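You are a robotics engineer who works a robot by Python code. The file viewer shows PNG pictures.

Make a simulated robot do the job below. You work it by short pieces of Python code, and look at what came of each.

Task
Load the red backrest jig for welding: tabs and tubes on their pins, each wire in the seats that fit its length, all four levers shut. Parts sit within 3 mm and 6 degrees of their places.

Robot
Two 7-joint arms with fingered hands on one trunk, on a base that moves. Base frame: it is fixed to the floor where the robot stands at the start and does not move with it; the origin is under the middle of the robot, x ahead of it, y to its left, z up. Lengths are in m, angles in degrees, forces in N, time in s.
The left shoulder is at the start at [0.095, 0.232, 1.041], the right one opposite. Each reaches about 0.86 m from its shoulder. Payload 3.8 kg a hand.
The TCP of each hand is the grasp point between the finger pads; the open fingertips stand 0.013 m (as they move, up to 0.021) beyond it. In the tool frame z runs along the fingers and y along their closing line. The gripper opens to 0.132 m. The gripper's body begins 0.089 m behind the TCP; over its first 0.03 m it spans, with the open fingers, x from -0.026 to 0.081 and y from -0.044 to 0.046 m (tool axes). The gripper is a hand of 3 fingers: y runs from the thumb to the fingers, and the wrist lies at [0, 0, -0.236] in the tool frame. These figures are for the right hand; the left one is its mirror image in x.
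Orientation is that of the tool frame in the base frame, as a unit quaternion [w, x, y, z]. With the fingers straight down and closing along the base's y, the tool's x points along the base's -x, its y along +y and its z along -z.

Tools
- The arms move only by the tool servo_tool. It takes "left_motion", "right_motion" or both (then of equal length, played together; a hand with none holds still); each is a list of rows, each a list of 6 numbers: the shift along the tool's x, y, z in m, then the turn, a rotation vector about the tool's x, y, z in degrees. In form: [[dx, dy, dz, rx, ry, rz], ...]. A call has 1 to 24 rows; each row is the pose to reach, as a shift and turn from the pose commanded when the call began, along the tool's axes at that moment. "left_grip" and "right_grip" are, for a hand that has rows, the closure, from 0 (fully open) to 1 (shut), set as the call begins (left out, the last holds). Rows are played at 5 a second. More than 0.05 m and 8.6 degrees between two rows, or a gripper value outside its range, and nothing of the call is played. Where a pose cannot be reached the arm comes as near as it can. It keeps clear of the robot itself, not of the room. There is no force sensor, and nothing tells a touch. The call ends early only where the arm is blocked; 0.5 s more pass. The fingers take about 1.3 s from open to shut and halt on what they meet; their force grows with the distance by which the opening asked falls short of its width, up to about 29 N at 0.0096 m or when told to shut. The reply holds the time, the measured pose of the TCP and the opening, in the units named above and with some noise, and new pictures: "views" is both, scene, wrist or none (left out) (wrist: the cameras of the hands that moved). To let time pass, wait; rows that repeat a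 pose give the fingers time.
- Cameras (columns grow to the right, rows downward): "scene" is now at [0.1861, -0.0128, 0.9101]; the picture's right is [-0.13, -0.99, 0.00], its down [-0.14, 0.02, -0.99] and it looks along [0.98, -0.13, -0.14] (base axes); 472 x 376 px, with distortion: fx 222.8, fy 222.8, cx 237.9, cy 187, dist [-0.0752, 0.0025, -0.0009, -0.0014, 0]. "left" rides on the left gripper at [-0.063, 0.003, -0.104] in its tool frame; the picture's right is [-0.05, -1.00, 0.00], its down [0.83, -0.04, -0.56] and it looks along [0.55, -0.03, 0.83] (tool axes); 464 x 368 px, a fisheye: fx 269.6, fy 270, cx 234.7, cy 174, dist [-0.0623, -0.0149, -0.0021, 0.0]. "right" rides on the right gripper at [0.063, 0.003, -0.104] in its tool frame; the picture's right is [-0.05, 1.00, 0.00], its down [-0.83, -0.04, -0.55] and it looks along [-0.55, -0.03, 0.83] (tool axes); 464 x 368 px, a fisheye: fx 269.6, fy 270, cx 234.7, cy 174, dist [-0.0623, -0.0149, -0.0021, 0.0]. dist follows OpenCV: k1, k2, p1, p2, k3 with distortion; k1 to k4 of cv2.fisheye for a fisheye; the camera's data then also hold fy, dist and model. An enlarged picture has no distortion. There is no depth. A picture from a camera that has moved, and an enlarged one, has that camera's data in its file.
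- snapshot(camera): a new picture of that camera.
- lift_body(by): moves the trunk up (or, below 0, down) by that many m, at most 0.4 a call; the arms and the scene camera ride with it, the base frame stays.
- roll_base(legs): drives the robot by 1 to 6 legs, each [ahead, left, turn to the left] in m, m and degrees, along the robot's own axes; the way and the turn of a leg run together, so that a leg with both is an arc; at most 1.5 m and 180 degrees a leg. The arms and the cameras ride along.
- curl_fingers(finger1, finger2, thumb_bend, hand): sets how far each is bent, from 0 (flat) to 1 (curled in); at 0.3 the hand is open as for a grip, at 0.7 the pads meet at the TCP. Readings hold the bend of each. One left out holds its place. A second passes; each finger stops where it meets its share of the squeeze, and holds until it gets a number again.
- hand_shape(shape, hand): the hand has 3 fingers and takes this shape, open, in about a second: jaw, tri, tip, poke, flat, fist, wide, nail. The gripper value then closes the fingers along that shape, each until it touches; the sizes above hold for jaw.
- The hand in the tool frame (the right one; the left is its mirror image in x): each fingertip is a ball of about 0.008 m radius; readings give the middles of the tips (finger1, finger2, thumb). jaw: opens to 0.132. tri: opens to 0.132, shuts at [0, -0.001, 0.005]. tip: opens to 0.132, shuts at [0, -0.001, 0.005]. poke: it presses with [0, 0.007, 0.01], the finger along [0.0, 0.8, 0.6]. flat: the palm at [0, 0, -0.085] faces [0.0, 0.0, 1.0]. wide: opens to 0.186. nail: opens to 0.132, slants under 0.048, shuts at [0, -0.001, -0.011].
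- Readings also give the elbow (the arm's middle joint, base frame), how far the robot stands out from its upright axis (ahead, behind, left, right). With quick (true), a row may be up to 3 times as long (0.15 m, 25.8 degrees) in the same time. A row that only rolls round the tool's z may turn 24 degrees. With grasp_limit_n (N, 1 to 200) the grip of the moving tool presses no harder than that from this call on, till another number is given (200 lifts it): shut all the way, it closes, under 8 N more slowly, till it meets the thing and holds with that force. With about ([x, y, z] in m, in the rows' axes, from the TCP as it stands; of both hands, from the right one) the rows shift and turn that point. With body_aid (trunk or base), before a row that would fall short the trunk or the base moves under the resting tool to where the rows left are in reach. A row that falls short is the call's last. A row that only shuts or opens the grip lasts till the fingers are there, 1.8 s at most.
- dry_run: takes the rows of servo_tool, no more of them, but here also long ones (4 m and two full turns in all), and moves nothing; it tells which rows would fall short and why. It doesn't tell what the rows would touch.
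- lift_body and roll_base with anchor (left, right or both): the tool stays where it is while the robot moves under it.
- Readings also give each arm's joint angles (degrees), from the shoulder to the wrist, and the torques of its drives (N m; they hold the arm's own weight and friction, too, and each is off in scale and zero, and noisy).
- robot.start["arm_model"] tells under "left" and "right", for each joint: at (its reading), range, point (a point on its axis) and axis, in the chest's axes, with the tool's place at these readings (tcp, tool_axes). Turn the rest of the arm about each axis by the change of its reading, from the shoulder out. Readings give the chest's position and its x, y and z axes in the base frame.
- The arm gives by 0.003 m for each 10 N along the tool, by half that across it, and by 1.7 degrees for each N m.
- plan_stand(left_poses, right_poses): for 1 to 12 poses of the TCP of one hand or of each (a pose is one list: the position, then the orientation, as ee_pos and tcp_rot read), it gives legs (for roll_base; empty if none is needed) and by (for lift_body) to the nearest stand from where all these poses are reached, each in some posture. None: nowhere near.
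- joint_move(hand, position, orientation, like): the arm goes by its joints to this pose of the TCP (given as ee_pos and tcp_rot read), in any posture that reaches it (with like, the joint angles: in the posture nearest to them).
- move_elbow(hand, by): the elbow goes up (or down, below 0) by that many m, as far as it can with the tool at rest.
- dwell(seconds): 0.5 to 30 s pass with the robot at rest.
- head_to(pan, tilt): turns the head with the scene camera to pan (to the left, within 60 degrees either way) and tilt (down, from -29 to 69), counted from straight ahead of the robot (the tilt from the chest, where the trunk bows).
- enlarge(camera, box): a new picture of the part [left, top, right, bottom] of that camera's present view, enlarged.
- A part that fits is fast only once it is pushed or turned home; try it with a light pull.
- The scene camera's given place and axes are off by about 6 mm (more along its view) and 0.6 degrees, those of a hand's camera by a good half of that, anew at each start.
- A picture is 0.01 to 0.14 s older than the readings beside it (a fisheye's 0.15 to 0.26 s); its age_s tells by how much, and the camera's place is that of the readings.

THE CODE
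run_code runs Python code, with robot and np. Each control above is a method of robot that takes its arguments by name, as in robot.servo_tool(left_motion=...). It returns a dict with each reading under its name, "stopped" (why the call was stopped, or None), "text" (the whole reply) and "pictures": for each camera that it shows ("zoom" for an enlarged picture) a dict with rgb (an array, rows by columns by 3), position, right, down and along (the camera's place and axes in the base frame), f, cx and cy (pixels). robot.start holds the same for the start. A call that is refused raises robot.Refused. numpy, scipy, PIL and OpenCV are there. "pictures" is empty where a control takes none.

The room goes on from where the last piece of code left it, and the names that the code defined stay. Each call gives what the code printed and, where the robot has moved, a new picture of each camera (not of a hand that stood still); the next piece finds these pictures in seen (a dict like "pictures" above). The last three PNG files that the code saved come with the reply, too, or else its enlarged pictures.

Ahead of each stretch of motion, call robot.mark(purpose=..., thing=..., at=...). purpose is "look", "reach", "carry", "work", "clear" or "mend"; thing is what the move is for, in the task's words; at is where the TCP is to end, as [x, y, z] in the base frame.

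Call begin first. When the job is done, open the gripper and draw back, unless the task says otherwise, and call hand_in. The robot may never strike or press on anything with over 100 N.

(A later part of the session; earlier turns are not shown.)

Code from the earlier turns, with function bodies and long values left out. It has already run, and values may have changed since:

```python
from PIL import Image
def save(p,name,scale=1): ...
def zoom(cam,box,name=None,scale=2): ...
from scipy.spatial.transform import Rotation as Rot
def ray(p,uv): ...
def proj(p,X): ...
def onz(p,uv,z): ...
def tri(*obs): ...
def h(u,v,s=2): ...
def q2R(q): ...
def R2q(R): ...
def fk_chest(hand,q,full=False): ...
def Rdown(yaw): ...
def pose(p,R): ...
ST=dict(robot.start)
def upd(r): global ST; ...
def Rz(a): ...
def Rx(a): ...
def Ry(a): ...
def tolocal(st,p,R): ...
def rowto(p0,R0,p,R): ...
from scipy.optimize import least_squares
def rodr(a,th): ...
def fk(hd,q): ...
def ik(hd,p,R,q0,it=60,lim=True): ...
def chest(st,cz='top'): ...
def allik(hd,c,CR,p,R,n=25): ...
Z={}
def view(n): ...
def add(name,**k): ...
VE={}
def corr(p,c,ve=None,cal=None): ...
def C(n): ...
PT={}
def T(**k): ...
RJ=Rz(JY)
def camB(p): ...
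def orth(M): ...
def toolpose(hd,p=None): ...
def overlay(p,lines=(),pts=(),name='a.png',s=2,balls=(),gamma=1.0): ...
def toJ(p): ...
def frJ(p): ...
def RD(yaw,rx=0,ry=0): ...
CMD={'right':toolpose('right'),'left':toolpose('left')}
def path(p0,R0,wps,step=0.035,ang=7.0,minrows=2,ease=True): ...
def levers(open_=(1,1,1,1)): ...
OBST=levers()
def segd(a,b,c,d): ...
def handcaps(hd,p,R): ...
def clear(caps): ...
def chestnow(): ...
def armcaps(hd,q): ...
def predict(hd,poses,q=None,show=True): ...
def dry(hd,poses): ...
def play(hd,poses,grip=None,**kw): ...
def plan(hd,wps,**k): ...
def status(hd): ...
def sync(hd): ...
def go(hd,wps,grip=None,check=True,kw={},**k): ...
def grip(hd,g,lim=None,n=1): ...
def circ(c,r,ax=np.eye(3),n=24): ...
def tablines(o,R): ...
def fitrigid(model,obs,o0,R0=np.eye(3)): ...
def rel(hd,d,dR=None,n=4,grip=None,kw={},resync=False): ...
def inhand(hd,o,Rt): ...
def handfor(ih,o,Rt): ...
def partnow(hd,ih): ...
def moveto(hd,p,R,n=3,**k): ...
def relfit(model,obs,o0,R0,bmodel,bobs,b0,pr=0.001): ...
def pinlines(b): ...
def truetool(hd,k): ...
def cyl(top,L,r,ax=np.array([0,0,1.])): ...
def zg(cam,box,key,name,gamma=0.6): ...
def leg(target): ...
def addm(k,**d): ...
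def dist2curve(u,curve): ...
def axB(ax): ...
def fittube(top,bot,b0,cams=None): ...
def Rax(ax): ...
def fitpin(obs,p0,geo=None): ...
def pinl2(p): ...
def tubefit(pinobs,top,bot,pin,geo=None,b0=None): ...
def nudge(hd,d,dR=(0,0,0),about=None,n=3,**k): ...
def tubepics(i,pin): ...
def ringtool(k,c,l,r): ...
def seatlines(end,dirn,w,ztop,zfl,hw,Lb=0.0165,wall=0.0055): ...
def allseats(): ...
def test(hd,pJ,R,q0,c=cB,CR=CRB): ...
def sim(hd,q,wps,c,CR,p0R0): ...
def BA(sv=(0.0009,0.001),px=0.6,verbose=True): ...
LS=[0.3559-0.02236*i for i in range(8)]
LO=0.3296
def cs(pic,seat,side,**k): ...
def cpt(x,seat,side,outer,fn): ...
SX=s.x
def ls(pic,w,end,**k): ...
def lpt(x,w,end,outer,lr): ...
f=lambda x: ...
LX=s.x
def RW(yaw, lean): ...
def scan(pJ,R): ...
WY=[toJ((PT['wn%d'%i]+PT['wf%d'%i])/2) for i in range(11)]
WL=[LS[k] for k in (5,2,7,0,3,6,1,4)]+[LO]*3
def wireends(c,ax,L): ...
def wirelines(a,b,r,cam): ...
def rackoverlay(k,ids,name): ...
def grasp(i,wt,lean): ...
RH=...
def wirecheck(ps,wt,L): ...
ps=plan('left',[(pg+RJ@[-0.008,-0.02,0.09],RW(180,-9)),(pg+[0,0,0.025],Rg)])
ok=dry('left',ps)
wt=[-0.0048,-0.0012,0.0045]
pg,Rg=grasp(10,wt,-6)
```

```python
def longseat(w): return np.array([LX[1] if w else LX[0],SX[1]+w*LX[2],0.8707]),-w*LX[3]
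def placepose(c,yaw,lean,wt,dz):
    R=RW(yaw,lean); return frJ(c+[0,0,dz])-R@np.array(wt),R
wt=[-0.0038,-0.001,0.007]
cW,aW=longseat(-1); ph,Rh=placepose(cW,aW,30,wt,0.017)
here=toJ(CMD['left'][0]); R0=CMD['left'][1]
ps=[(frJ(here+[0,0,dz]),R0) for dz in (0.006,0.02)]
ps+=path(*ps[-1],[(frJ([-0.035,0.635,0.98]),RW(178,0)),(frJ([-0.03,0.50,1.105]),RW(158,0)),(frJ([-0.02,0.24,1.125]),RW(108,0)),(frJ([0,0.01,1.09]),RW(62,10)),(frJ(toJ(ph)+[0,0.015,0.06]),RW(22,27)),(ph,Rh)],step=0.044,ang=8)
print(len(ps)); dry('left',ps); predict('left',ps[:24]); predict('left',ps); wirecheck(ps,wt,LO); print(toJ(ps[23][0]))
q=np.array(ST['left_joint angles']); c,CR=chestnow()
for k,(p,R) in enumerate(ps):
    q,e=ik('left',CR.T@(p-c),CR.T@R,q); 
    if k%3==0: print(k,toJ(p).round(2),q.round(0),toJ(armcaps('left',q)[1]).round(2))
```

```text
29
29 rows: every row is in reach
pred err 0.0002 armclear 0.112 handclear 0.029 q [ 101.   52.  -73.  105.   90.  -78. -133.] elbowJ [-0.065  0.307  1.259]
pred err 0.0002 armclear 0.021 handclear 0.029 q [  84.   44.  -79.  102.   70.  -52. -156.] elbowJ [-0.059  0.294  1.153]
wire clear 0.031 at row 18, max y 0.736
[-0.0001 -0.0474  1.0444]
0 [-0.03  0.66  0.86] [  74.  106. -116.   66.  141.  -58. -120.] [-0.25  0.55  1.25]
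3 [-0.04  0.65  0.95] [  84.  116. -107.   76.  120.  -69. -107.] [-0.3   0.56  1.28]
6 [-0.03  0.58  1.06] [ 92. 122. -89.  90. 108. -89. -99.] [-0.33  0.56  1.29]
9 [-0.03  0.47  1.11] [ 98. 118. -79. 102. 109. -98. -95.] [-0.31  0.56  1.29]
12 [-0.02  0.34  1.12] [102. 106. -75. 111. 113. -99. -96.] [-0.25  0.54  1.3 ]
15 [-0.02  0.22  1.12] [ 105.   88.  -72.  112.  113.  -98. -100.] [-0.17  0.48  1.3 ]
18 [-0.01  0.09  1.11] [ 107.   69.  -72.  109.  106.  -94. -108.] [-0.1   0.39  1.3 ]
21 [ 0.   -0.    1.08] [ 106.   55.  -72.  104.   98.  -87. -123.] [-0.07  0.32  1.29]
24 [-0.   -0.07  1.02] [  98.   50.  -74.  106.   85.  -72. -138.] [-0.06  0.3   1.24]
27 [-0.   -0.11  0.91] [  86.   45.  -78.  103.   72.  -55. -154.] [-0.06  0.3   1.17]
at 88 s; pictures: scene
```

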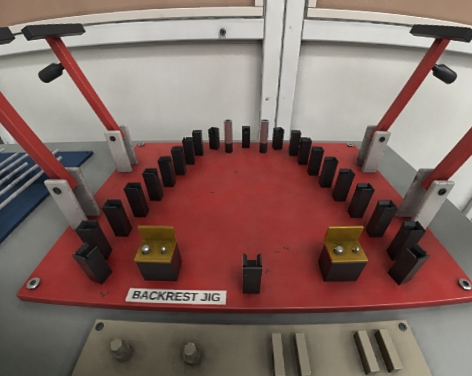

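```python
robot.mark(purpose='carry',thing='long wire to the right lengthwise seats',at=list(ph-[0,0,0.015]))
play('left',ps[:23]); rest=ps[23:]; predict('left',rest); print(ST['left_fingertips'])
```

```text
["left joints allow a turn about the tool's z of: [40.0, -300.0]"]
left J mm [   0.1  -24.6 1067.5] err mm [-0.5  1.6  0.2] deg [-0.25 -0.12 -0.21] open 0.0043 q [103.6, 53.6, -72.8, 104.8, 93.7, -81.9, -128.0] elbowJ [-0.071  0.314  1.273] armclear 0.124 t 93.5
pred err 0.0000 armclear 0.022 handclear 0.072 q [  84.   44.  -79.  101.   71.  -52. -156.] elbowJ [-0.059  0.293  1.154]
[[-0.0115, 0.0091, 0.0048], [0.0113, 0.0092, 0.0048], [0.0, -0.0112, 0.0042]]
at 93 s; pictures: scene, left
```

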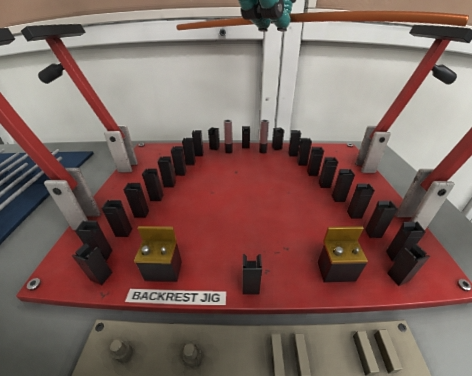

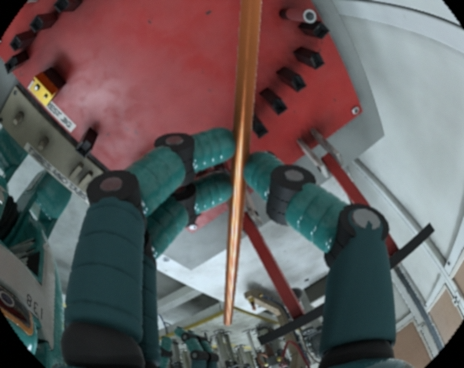

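```python
def swivel(hd,q,dz):
    c,CR=chestnow(); q=np.array(q,float); P,R,pts,_=fk(hd,q); z0=(CR@pts[3])[2]
    for _ in range(200):
        P1,R1,pts,axs=fk(hd,q); 
        if ((CR@pts[3])[2]-z0-dz)*np.sign(dz)>=0: break
        J=np.vstack([np.cross(axs,P1-pts).T,axs.T]); n=np.linalg.svd(J)[2][-1]
        g=(CR@fk(hd,q+n*0.5)[2][3])[2]-(CR@pts[3])[2]; q,_=ik(hd,P,R,q+np.sign(g*dz)*n*1.0)
    return q
for dz in (0.04,0.06):
    q=swivel('left',ST['left_joint angles'],dz); print(dz,q.round(0))
    fin=rest+[(ph-[0,0,0.015],Rh)]; q=predict('left',fin,q)
    pg9,Rg9=grasp(9,wt,-12)
    back=path(*fin[-1],[(frJ([0,-0.08,0.97]),RW(25,25)),(frJ([0,0.05,1.09]),RW(70,10)),(frJ([-0.02,0.28,1.12]),RW(120,0)),(frJ([-0.03,0.55,1.03]),RW(170,-5)),(pg9,Rg9)]); predict('left',back,q)
```

```text
0.04 [ 113.   55.  -85.  105.   99.  -73. -129.]
pred err 0.0000 armclear 0.049 handclear 0.072 q [  91.   44.  -92.  101.   73.  -42. -152.] elbowJ [-0.056  0.28   1.187]
pred err 0.0002 armclear 0.063 handclear 0.024 q [  90.  104. -137.   65.  151.  -58. -126.] elbowJ [-0.243  0.546  1.259]
0.06 [ 118.   55.  -92.  105.  103.  -69. -130.]
pred err 0.0000 armclear 0.067 handclear 0.072 q [  96.   43.  -98.  101.   74.  -38. -150.] elbowJ [-0.056  0.272  1.208]
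pred err 0.0001 armclear 0.081 handclear 0.024 q [  98.  102. -147.   65.  154.  -58. -128.] elbowJ [-0.237  0.542  1.263]
at 93 s; pictures: none, as the robot has not moved
```

```python
r=upd(robot.move_elbow(hand='left',by=0.055)); status('left')
rest=plan('left',[(frJ(toJ(ph)+[0,0.015,0.06]),RW(22,27)),(ph,Rh)],step=0.04,ang=7.5)
ok=dry('left',rest); predict('left',rest); wirecheck(rest,wt,LO)
def seatpoly(kind,w,end):
    if kind=='L': P=[lpt(LX,w,end,o,lr) for o,lr in((1,1),(1,-1),(0,-1),(0,1),(1,1))]
    else: P=[cpt(SX,w,end,o,lr) for o,lr in((1,1),(1,-1),(0,-1),(0,1),(1,1))]
    return (frJ(np.array(P)),'red')
def around(cam,X,half):
    p=robot.snapshot(camera=cam)['pictures'][cam]; u=proj(corr(p,cam[0]),X); H,Wd=p['rgb'].shape[:2]
    return zoom(cam,[max(0,u[0]-half),max(0,u[1]-half),min(Wd,u[0]+half),min(H,u[1]+half)])
def wirenow(wt,L):
    p,R=toolpose('left'); return wireends(p+R@np.array(wt),R[:,0],L)
def mosaic(ims,name):
    H=max(i.height for i in ims); m=Image.new('RGB',(sum(i.width for i in ims),H)); x=0
    for i in ims: m.paste(i,(x,0)); x+=i.width
    m.save(name)
def endpics(n,kind,w,wt,L,r):
    a,b=wirenow(wt,L); polys=[seatpoly(kind,w,e) for e in(1,-1)]
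    Z['s%da'%n]=around('scene',a,30); Z['s%db'%n]=around('scene',b,30); Z['l%db'%n]=around('left',b,40)
    for k,nm in(('s%da'%n,'a.png'),('s%db'%n,'b.png'),('l%db'%n,'c.png')): overlay(C(k),wirelines(a,b,r,C(k))+polys,name=nm,gamma=0.7)
    print('model ends',(toJ(a)*1e3).round(1),(toJ(b)*1e3).round(1))
if ok: play('left',rest); endpics(34,'L',-1,wt,LO,0.004)
```

```text
left J mm [  -0.2  -24.7 1067.3] err mm [-0.8  1.5 -0. ] deg [-0.26 -0.01 -0.03] open 0.0043 q [116.7, 55.3, -90.3, 104.9, 101.9, -70.1, -129.4] elbowJ [-0.088  0.312  1.33 ] armclear 0.159 t 94.6
7 rows: every row is in reach
pred err 0.0000 armclear 0.071 handclear 0.072 q [  96.   45.  -95.  102.   76.  -40. -151.] elbowJ [-0.056  0.277  1.211]
wire clear 0.061 at row 6, max y 0.085
["left joints allow a turn about the tool's z of: [20.0, -360.0]"]
left J mm [  -6.6 -111.1  894. ] err mm [-3.8  1.4  0.7] deg [-0.02 -0.03 -0.11] open 0.0043 q [96.2, 44.3, -95.6, 101.6, 75.2, -39.9, -150.7] elbowJ [-0.057  0.278  1.212] armclear 0.071 t 96.5
model ends [155.8 -65.5 888.5] [-159.1 -162.7  888.3]
at 96 s; pictures: scene, left, a.png, b.png, c.png
```

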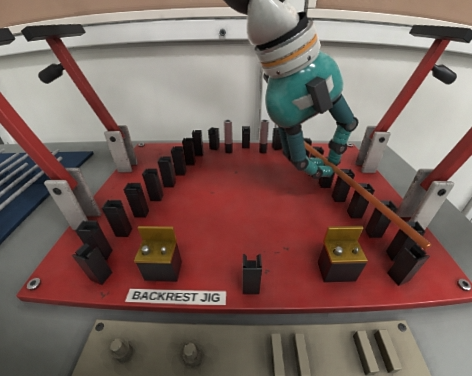

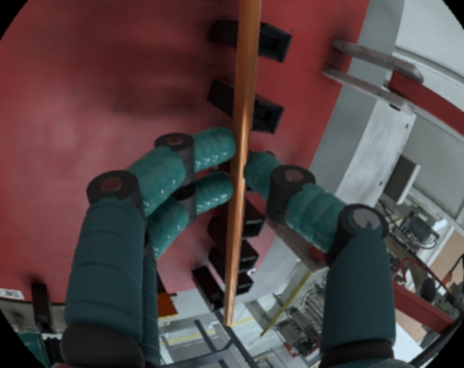

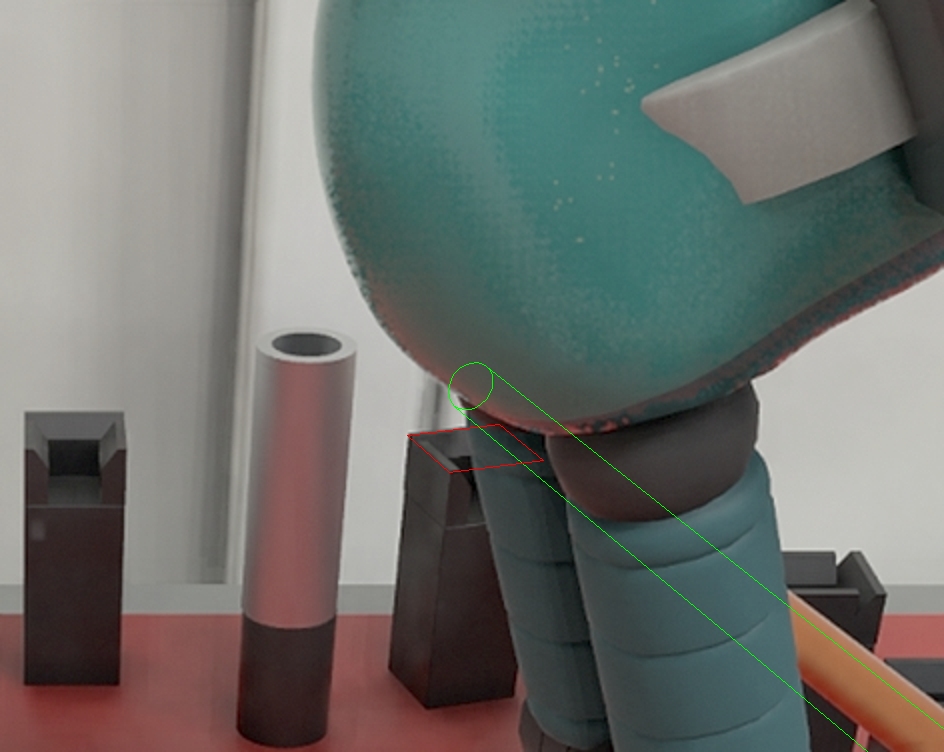

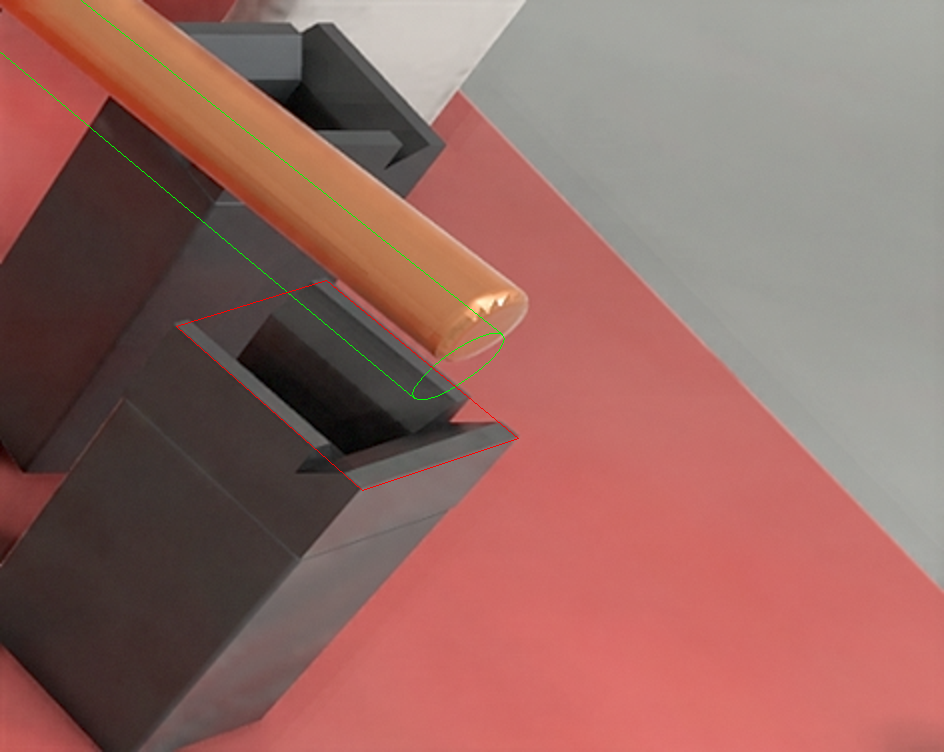

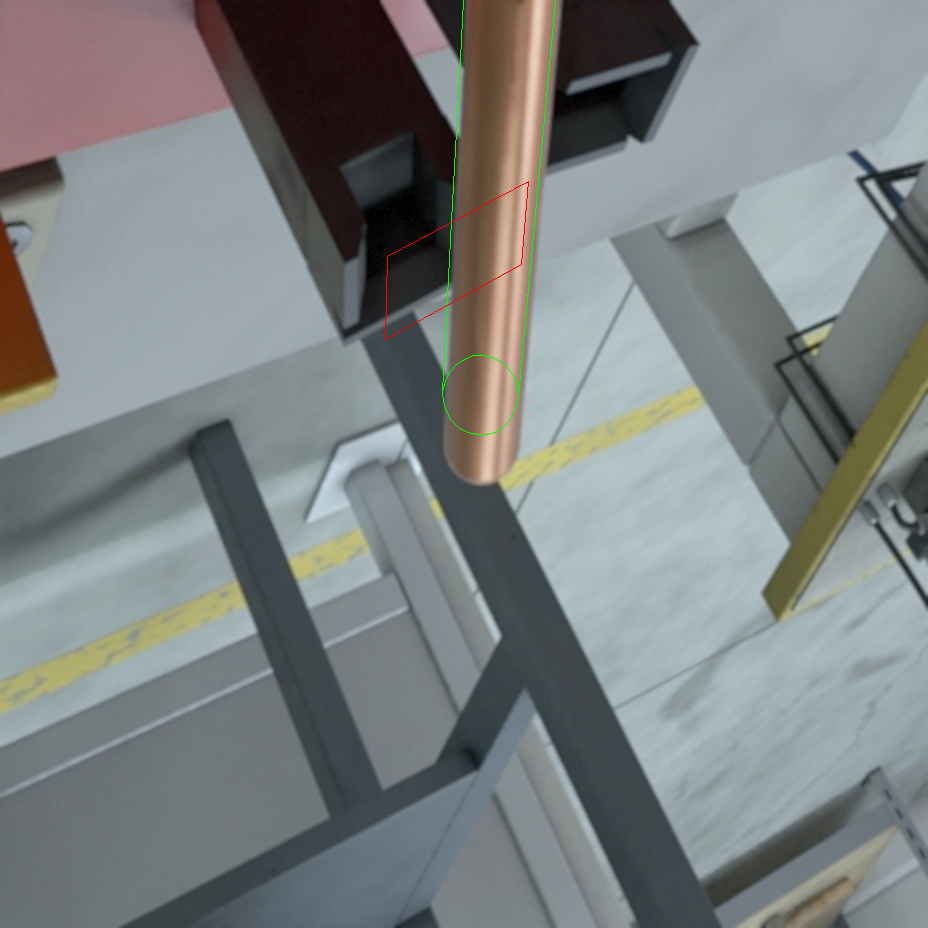

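```python
cm=corr(robot.snapshot(camera='right')['pictures']['right'],'r'); a,b=wirenow(wt,LO); print(proj(cm,a),proj(cm,b))
def allpolys(): return [seatpoly('C',i,s) for i in range(8) for s in(1,-1)]+[seatpoly('L',w,e) for w in(-1,0,1) for e in(1,-1)]
Z['r34a']=zoom('right',[295,0,464,30]); Z['l34a']=zoom('left',[170,0,330,140]); Z['s34c']=zoom('scene',[280,120,400,230])
for k,nm in(('r34a','a.png'),('l34a','b.png'),('s34c','c.png')): overlay(C(k),wirelines(a,b,0.004,C(k))+allpolys(),name=nm,gamma=0.7)
```

```text
[488.3562  21.2355] [330.7434   7.5472]
at 96 s; pictures: a.png, b.png, c.png
```

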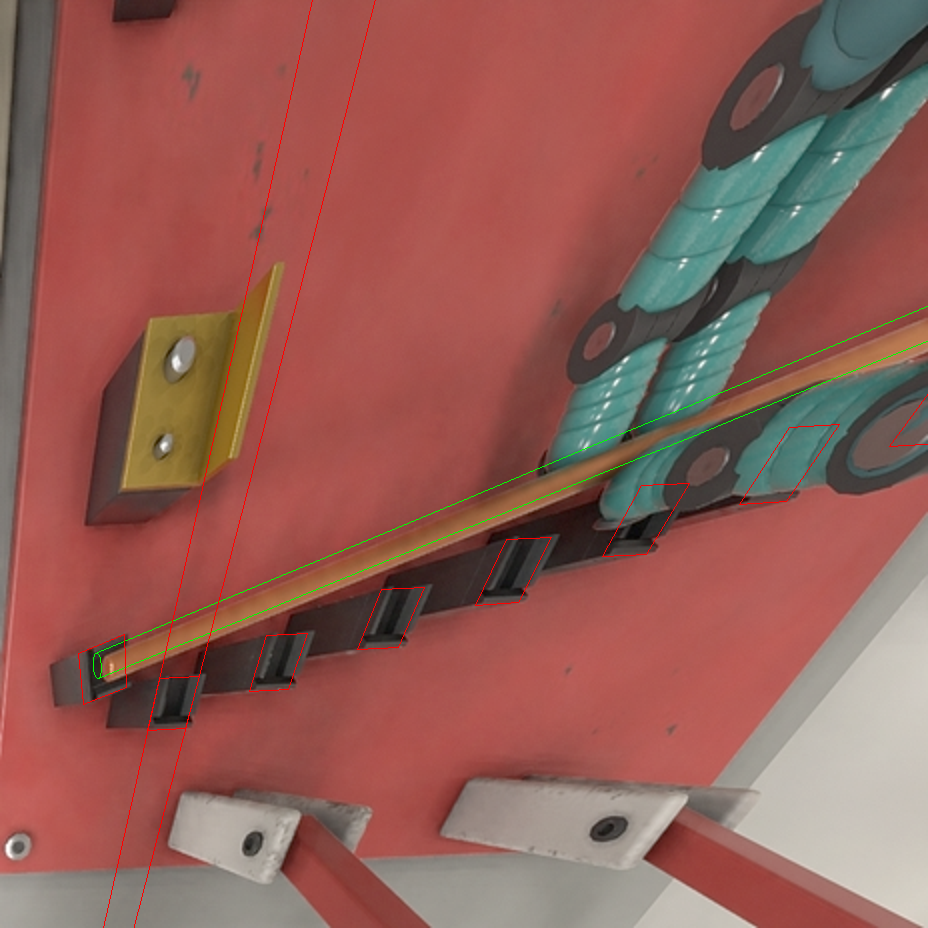

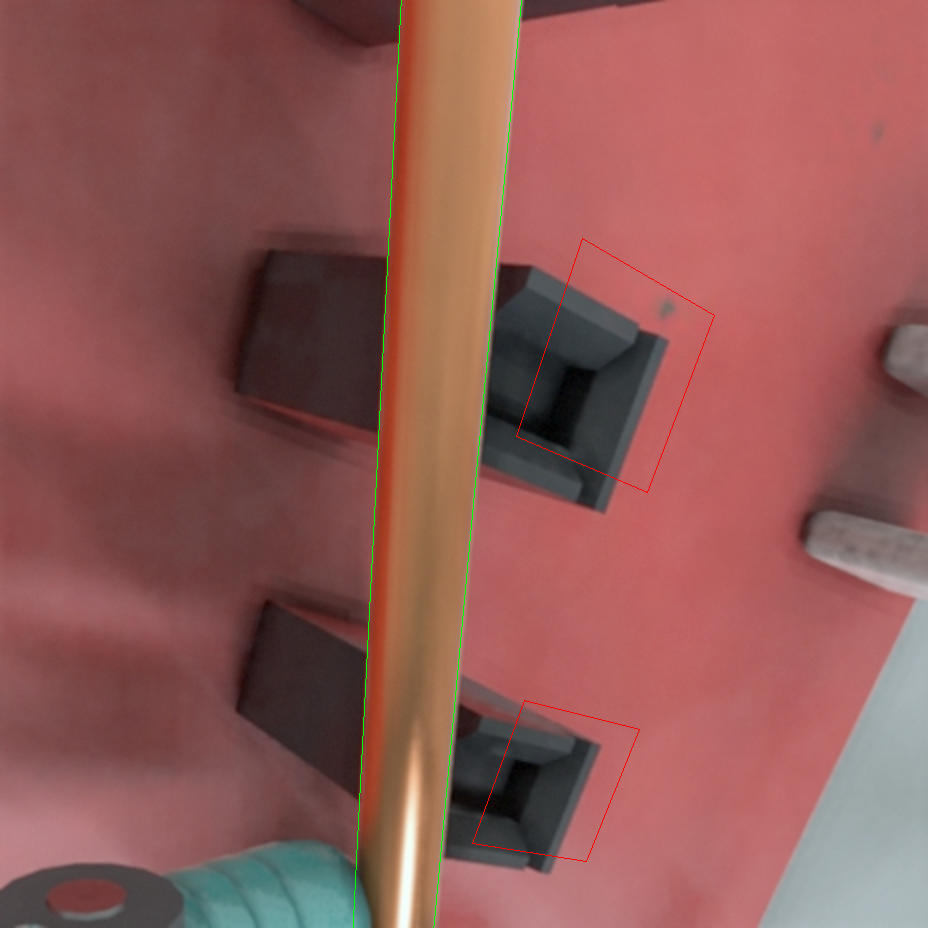

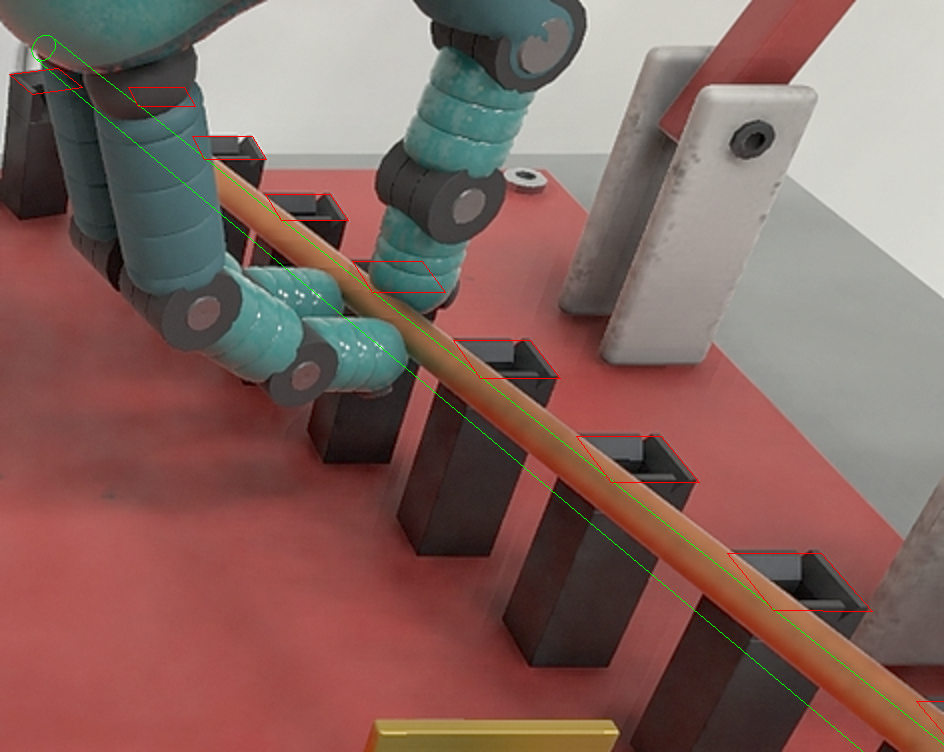

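```python
CORN=np.array([p for poly,_ in allpolys() for p in poly[:4]])
def ident(k,ouv):
    cam=corr(Z[k],view(k)[0],VE.get(view(k))); front=(CORN-cam['position'])@cam['along']>0.02
    u=proj(cam,CORN); d=np.linalg.norm(u-np.array(h(*ouv)),axis=1)+1e6*~front; i=np.argmin(d); 
    if d[i]>4: print('ident far',k,ouv,d[i])
    return CORN[i]
PRI={'s':(0.0007,0.001),'l':(0.004,0.006),'r':(0.002,0.004)}
def wirefit(marks,line,ends,L,a0,b0,wt=None):
    """marks: {pic:[(overlay uv or 3D point, real uv)]}, line: {pic:[uv on axis]}, ends: {pic:{'a' or 'b':uv}}"""
    M=[(k,(ident(k,o) if len(o)==2 else np.array(o)),h(*u)) for k,l in marks.items() for o,u in l]
    pics=sorted(set(marks)|set(line)|set(ends)); vs=sorted({view(k) for k in pics}); c0=toJ((a0+b0)/2); d0=(b0-a0)@RJ/L; yaw0=np.arctan2(d0[1],d0[0])
    ve0={v:VE.get(v,np.zeros(6)) for v in vs}; lk=[k for k in pics if view(k)[0]=='l']
    def geo(x): d=np.array([np.cos(x[3])*np.cos(x[4]),np.sin(x[3])*np.cos(x[4]),np.sin(x[4])]); return frJ(x[:3]-d*L/2),frJ(x[:3]+d*L/2)
    def res(x):
        ve={v:x[5+6*i:11+6*i] for i,v in enumerate(vs)}; cm={k:corr(Z[k],view(k)[0],ve[view(k)]) for k in pics}; a,b=geo(x); o=[]
        sc=lambda k:min(1,700/Z[k]['f'])
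        for k,X,u in M: o+=list((proj(cm[k],X)-u)*sc(k))
        for k,l in line.items():
            n=np.cross(a-cm[k]['position'],b-cm[k]['position']); n/=np.linalg.norm(n)
            o+=[float(ray(cm[k],h(*u))[1]@n*Z[k]['f']*sc(k)) for u in l]
        for k,d in ends.items():
            for e,u in d.items(): o+=list((proj(cm[k],a if e=='a' else b)-h(*u))*sc(k))
        for v in vs: o+=list((ve[v]-ve0[v])/np.repeat(PRI[v[0]],3))
        o+=list((x[:3]-c0)/0.01)+[(x[3]-yaw0)/0.05,x[4]/0.05]
        return np.array(o)
    s=least_squares(res,np.r_[c0,yaw0,0,np.concatenate([ve0[v] for v in vs])],x_scale=[1e-3]*3+[5e-3]*2+([1e-3]*3+[3e-3]*3)*len(vs),loss='soft_l1',f_scale=1.5)
    for i,v in enumerate(vs): VE[v]=s.x[5+6*i:11+6*i]; print(v,(VE[v][:3]@RJ*1e3).round(1),np.degrees(VE[v][3:]@RJ).round(2),end=' | ')
    a,b=geo(s.x); sd=np.sqrt(np.diag(np.linalg.inv(s.jac.T@s.jac)))[:5]*0.7
    print('\nres',s.fun[:len(s.fun)-6*len(vs)-5].round(1)); print('ends',(toJ(a)*1e3).round(1),(toJ(b)*1e3).round(1),'sd',(sd[:3]*1e3).round(1),np.degrees(sd[3:]).round(2))
    if lk:
        p,R=truetool('left',lk[0]); print('in hand',(R.T@((a+b)/2-p)*1e3).round(1),np.degrees(R.T@(b-a)/L)[1:].round(2),'true-cmd',((p-CMD['left'][0])@RJ*1e3).round(1))
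    return a,b
def werr(a,b,c,yawdeg,L):
    d=Rz(yawdeg)@np.array([1,0,0.]); A,B_=toJ(a),toJ(b)
    if (B_-A)@d<0: d=-d
    e=(A+B_)/2-c; u=(B_-A)/L; rot=np.degrees(np.cross(u,d))
    print('centre err mm',(e*1e3).round(1),'end errs',((A-(c-d*L/2))*1e3).round(1),((B_-(c+d*L/2))*1e3).round(1),'fix rot',rot.round(2)); return e,rot
a,b=wirenow(wt,LO)
a,b=wirefit({'l34a':[((583,238),(530,266)),((714,316),(668,340)),((647,492),(604,513)),((640,730),(600,745)),((587,861),(549,873))],'l34b':[((387,339),(343,345)),((388,256),(346,262))],
 'r34a':[((205,675),(207,675)),((148,729),(152,726)),((314,632),(316,631)),((431,585),(432,584)),((558,535),(559,534)),((80,653),(87,651)),(PT['rsFR'],(18,846)),(PT['bolt3'],(252,844)),(PT['bolt4'],(608,828)),(PT['pRb'],(184,355))],
 's34b':[((362,489),(360,488)),((518,437),(519,437))],'s34a':[((408,436),(408,436))]},
 {'l34a':[(453.5,100),(404.5,800)],'s34c':[(260,210),(700,560)],'r34a':[(400,551),(900,344)],'s34b':[(100,25)]},{'s34b':{'b':(483,325)},'l34b':{'b':(481,446)},'r34a':{'b':(108,668)}},LO,a,b)
e,rot=werr(a,b,cW,aW,LO)
p,R=truetool('left','l34a'); tips=[p+R@np.array(t) for t in ST['left_fingertips']]; print('thumb',toJ(tips[2])*1e3)
for k,nm in(('r34a','a.png'),('s34b','b.png'),('s34c','c.png')): overlay(C(k),wirelines(a,b,0.004,C(k))+[seatpoly('C',i,-1) for i in range(8)],balls=[(t,r) for t,r in zip(tips,(.008,.008,.009))] if k!='s34b' else [],name=nm,gamma=0.7)
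```

```text
l34 [ 2.4 -2.   2.5] [-0.04 -0.12  0.17] | r34 [-1.8  0.1  0.8] [-0.04  0.1  -0.16] | s34 [-0.2 -0.1  0.3] [-0. -0. -0.] | 
res [ 1.1 -0.1 -0.5 -0.2 -0.4 -0.1  0.1 -0.   0.   0.6  1.9  0.5  0.9  0.7 -1.2 -0.2  0.6  1.3 -1.3  0.3 -0.6  0.4 -0.4  0.2 -1.4  0.9  1.   0.2  0.6 -0.4  0.8
  0.1  0.8 -1.6 -0.6  0.8 -1.5  0.4 -0.4  0.3  0.6 -1.6 -0.   1.6 -0.2  1.4  0.9  1.4 -0.4 -4.6 -1.4  0.4 -1.6]
ends [157.9 -71.7 885.9] [-158.7 -163.1  893.3] sd [0.2 0.5 0.7] [0.2  0.26]
in hand [-2.  -0.8  8.4] [ 0.35 -1.84] true-cmd [-1.  -0.8  3.2]
centre err mm [-2.5 -1.9 18.9] end errs [-1.6 -5.1 15.2] [-3.5  1.3 22.6] fix rot [ 0.38 -1.24  1.16]
thumb [  -0.2649 -124.5657  898.4104]
at 96 s; pictures: a.png, b.png, c.png
```

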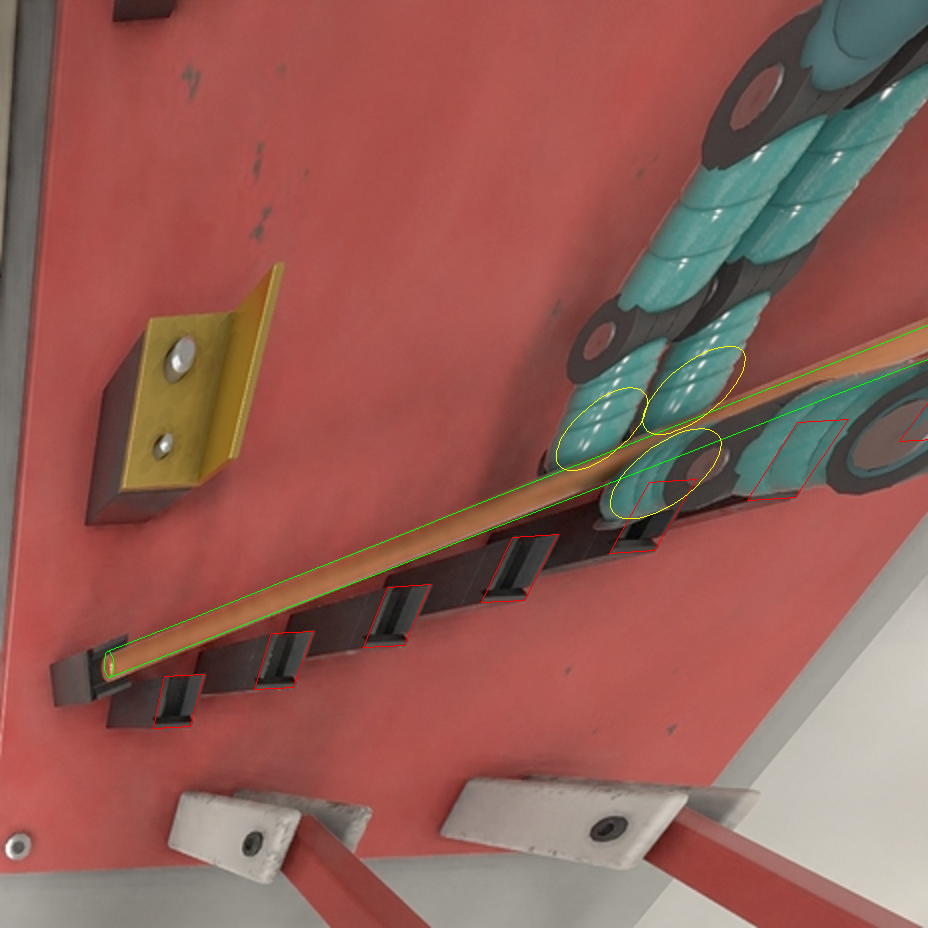

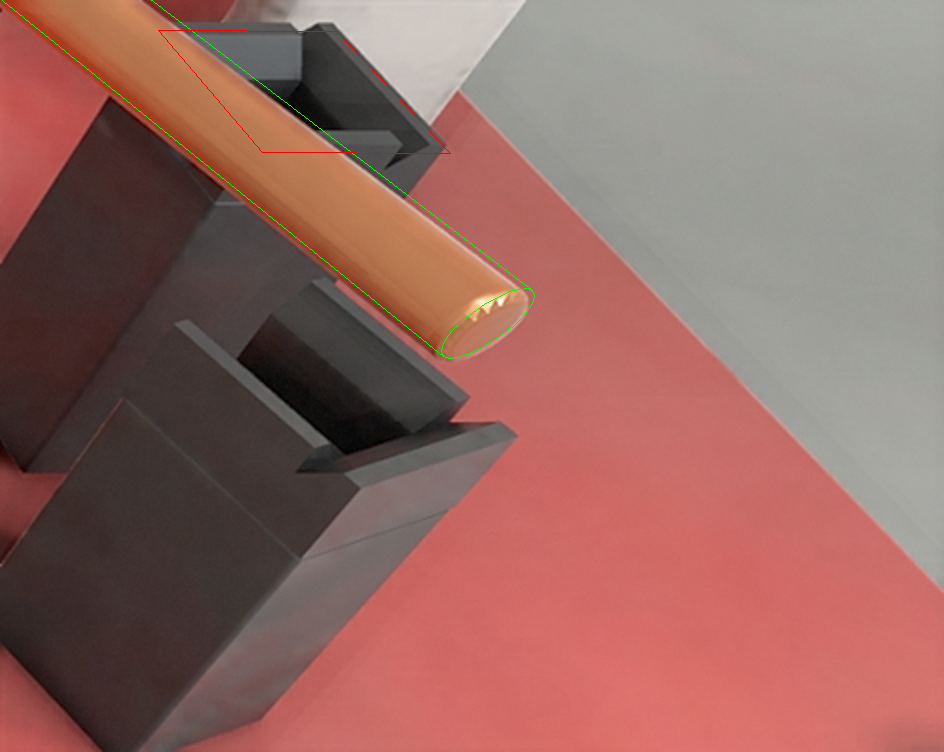

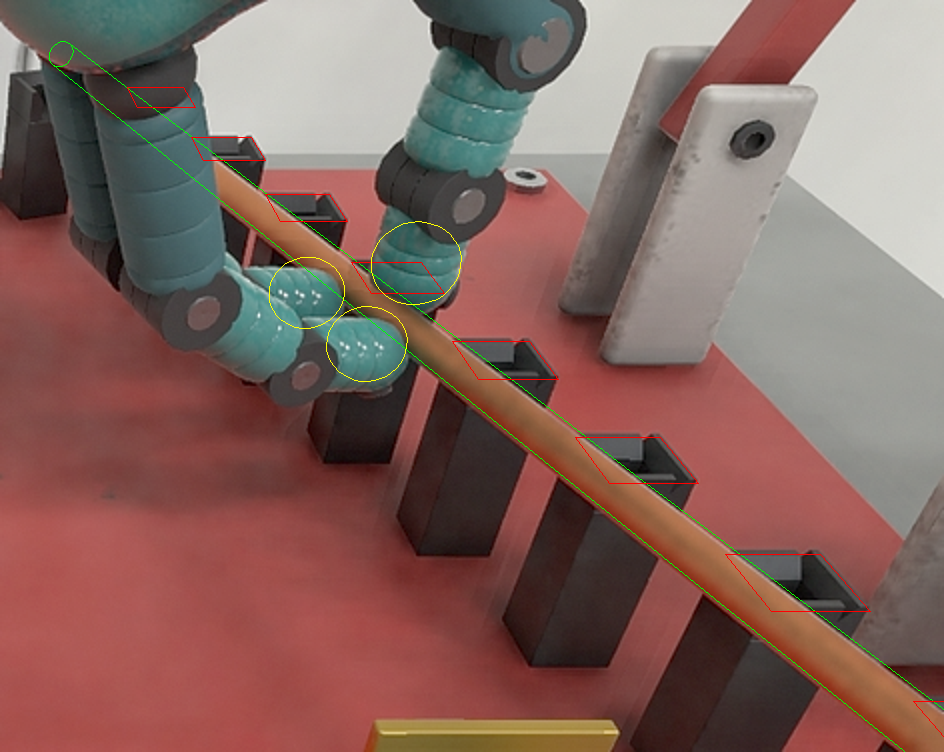

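```python
Z['r34b']=zoom('right',[425,0,464,60]); Z['r34c']=zoom('right',[440,0,464,20]); Z['l34c']=zoom('left',[190,0,464,10])
for k,nm in(('r34b','a.png'),('r34c','b.png'),('l34c','c.png')): 
    print(k,Z[k]['f'],Z[k]['cx'],Z[k]['cy'],proj(C(k),a)*2); overlay(C(k),wirelines(a,b,0.00375,C(k))+[seatpoly('C',i,-1) for i in range(8)]+[seatpoly('L',-1,1)],name=nm,gamma=0.7)
```

```text
r34b 302.7 -185.3 648.8 [1507.8214  191.9634]
r34c 416.2 -428.6 892.1 [1725.5519  263.9954]
l34c 197.5 40.2 423.3 [ 200.8891 -654.0377]
at 96 s; pictures: a.png, b.png, c.png
```

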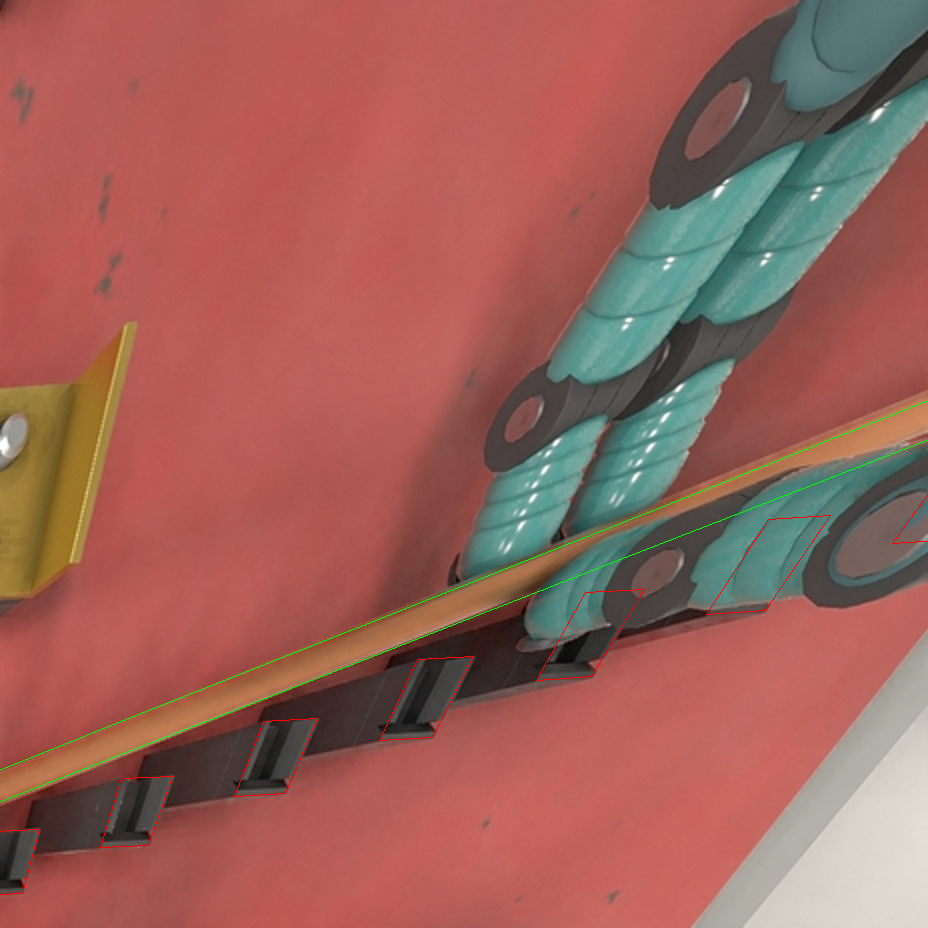

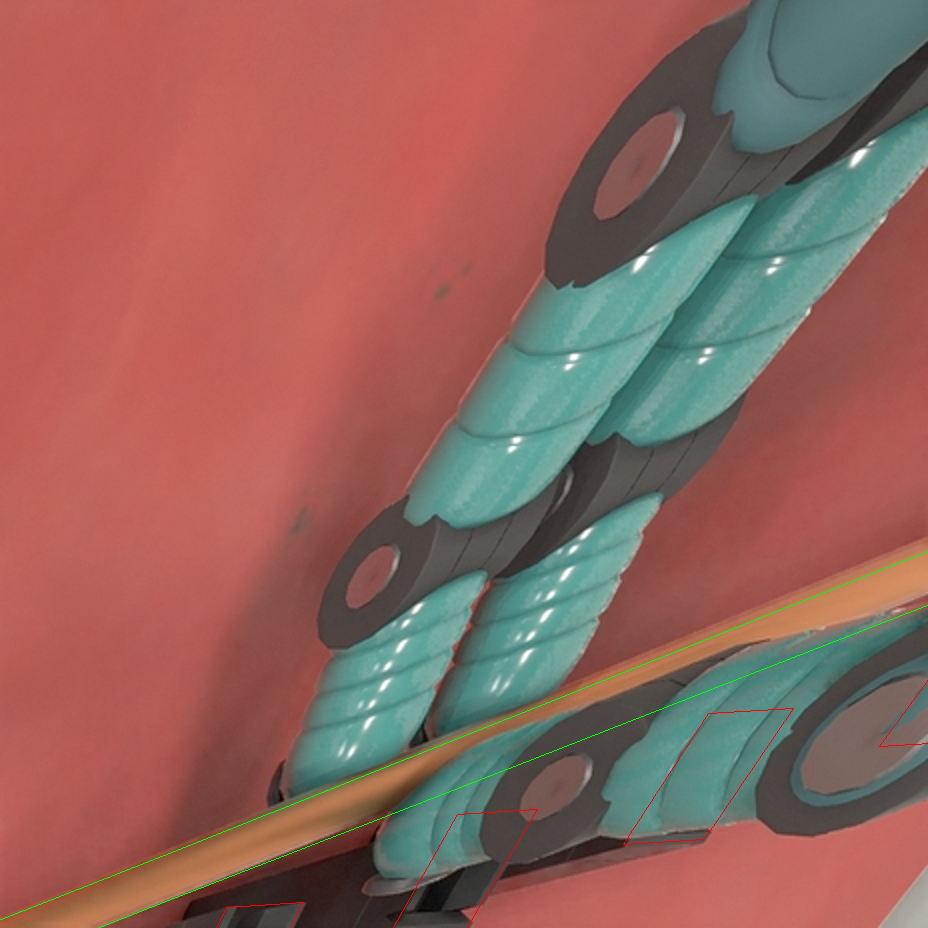

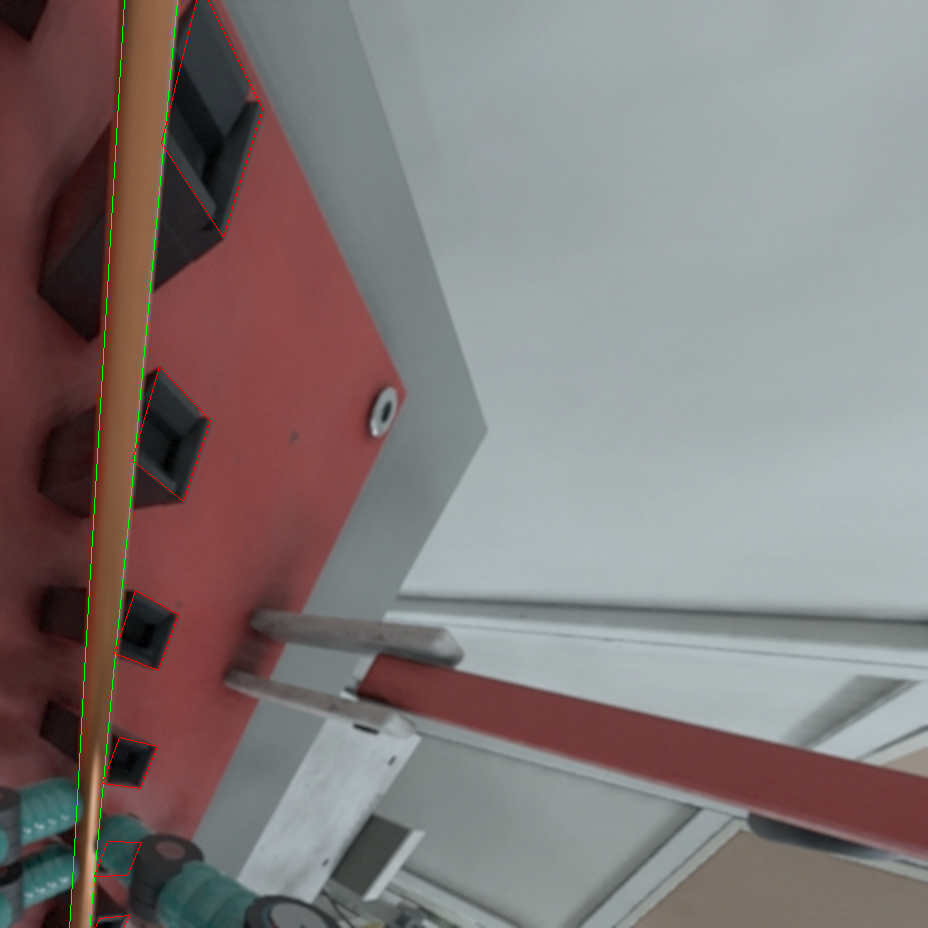

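```python
print(toJ(a),toJ(b),cW,aW,wt)
for cam,nm in (('scene','a.png'),('left','b.png'),('right','c.png')):
    p=robot.snapshot(camera=cam)['pictures'][cam]; k=cam[0]+'34z'; Z[k]=p
    overlay(C(k),wirelines(a,b,0.004,C(k))+[seatpoly('L',-1,e_) for e_ in (1,-1)],name=nm,gamma=0.7)
```

```text
[ 0.1579 -0.0717  0.8859] [-0.1587 -0.1631  0.8933] [ 0.0021 -0.1155  0.8707] 17.266126560371514 [-0.0038, -0.001, 0.007]
at 96 s; pictures: a.png, b.png, c.png
```

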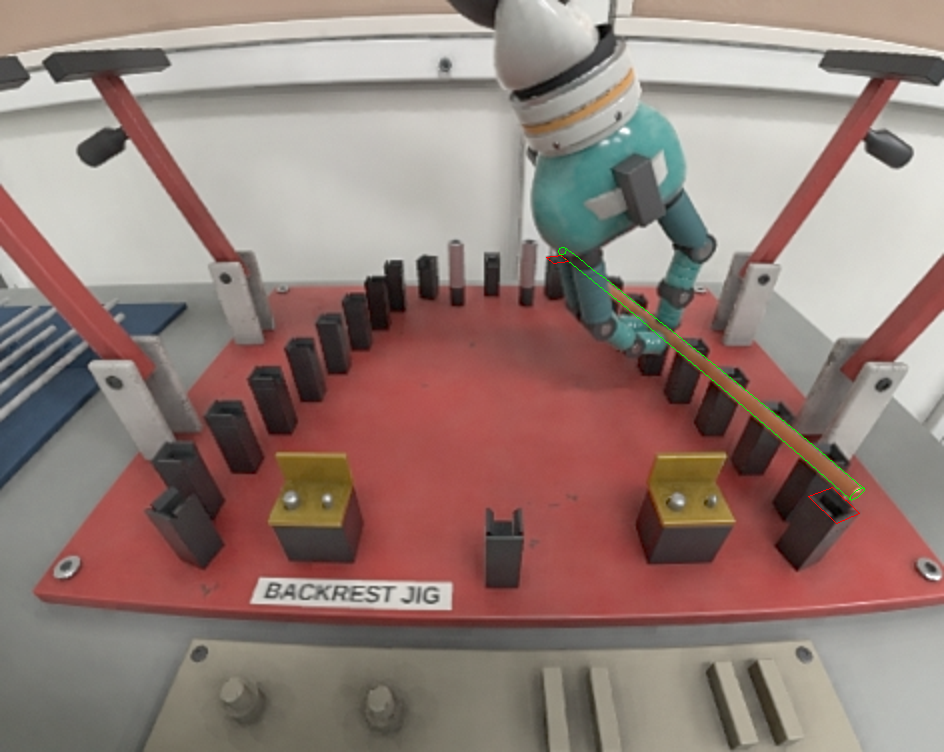

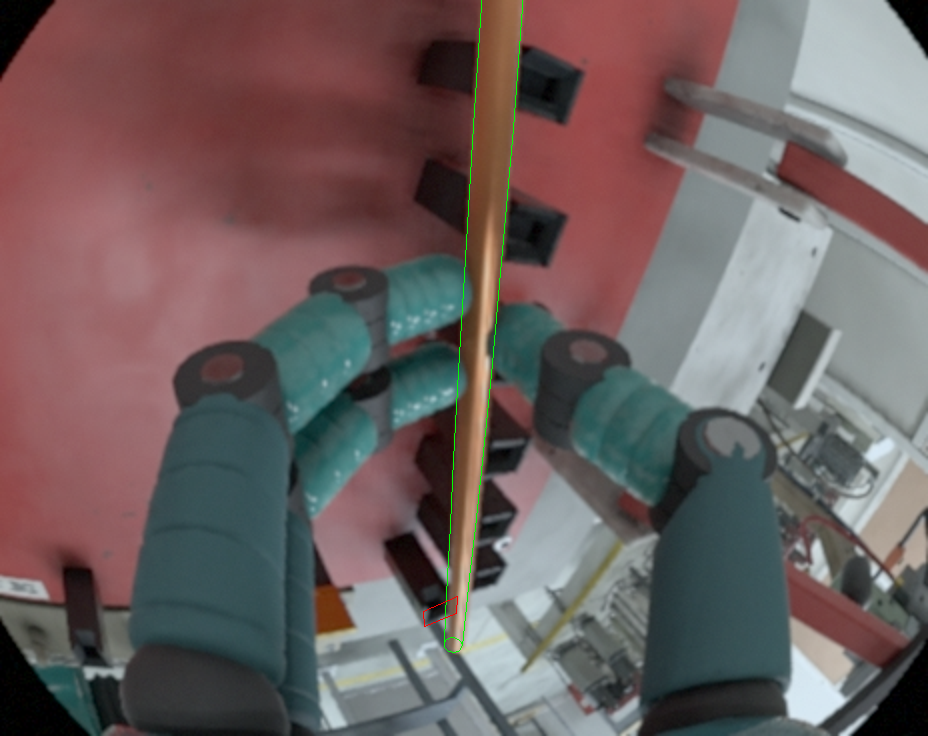

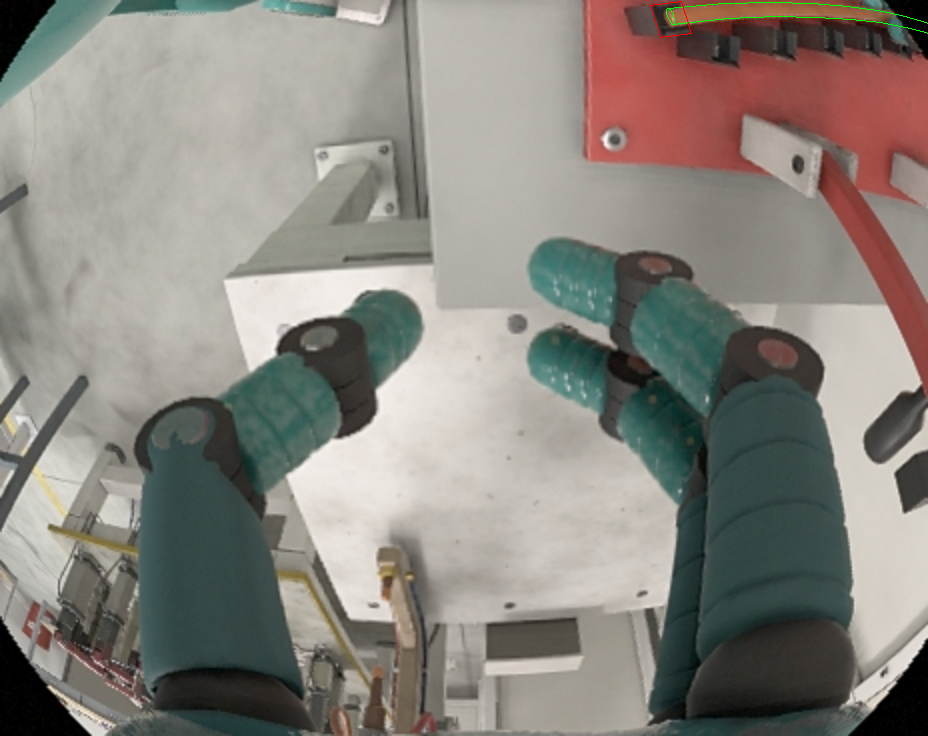

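```python
d=np.array([2.3,1.0,-7.0]); dR=np.array([0.22,-0.75,0.65])
robot.mark(purpose='carry',thing='long wire',at=list(frJ(cW)))
cen=(a+b)/2
nudge('left',d,dR,about=(cen-ph)@RJ,n=3)
Rm=Rot.from_rotvec(RJ@np.radians(dR)).as_matrix()
a1=cen+RJ@d*1e-3+Rm@(a-cen); b1=cen+RJ@d*1e-3+Rm@(b-cen)
print(toJ(a1),toJ(b1))
for v in 'slr': VE[v+'35']=VE.get(v+'34',np.zeros(6)).copy()
polys=[seatpoly('L',-1,e_) for e_ in (1,-1)]
Z['s35a']=around('scene',a1,25); Z['s35b']=around('scene',b1,25); Z['r35b']=zoom('right',[320,0,464,30])
for k,nm in(('s35a','a.png'),('s35b','b.png'),('r35b','c.png')): overlay(C(k),wirelines(a1,b1,0.004,C(k))+polys,name=nm,gamma=0.7)
```

```text
["left joints allow a turn about the tool's z of: [210.0, -360.0]"]
left J mm [  -1.4 -108.4  886.1] err mm [-0.8  3.1 -0.2] deg [-0.2   0.24 -0.18] open 0.0043 q [95.4, 44.1, -96.0, 101.3, 73.2, -39.5, -149.5] elbowJ [-0.054  0.277  1.209] armclear 0.066 t 97.6
[ 0.1597 -0.0689  0.8811] [-0.1559 -0.1639  0.8841]
at 98 s; pictures: scene, left, a.png, b.png, c.png
```

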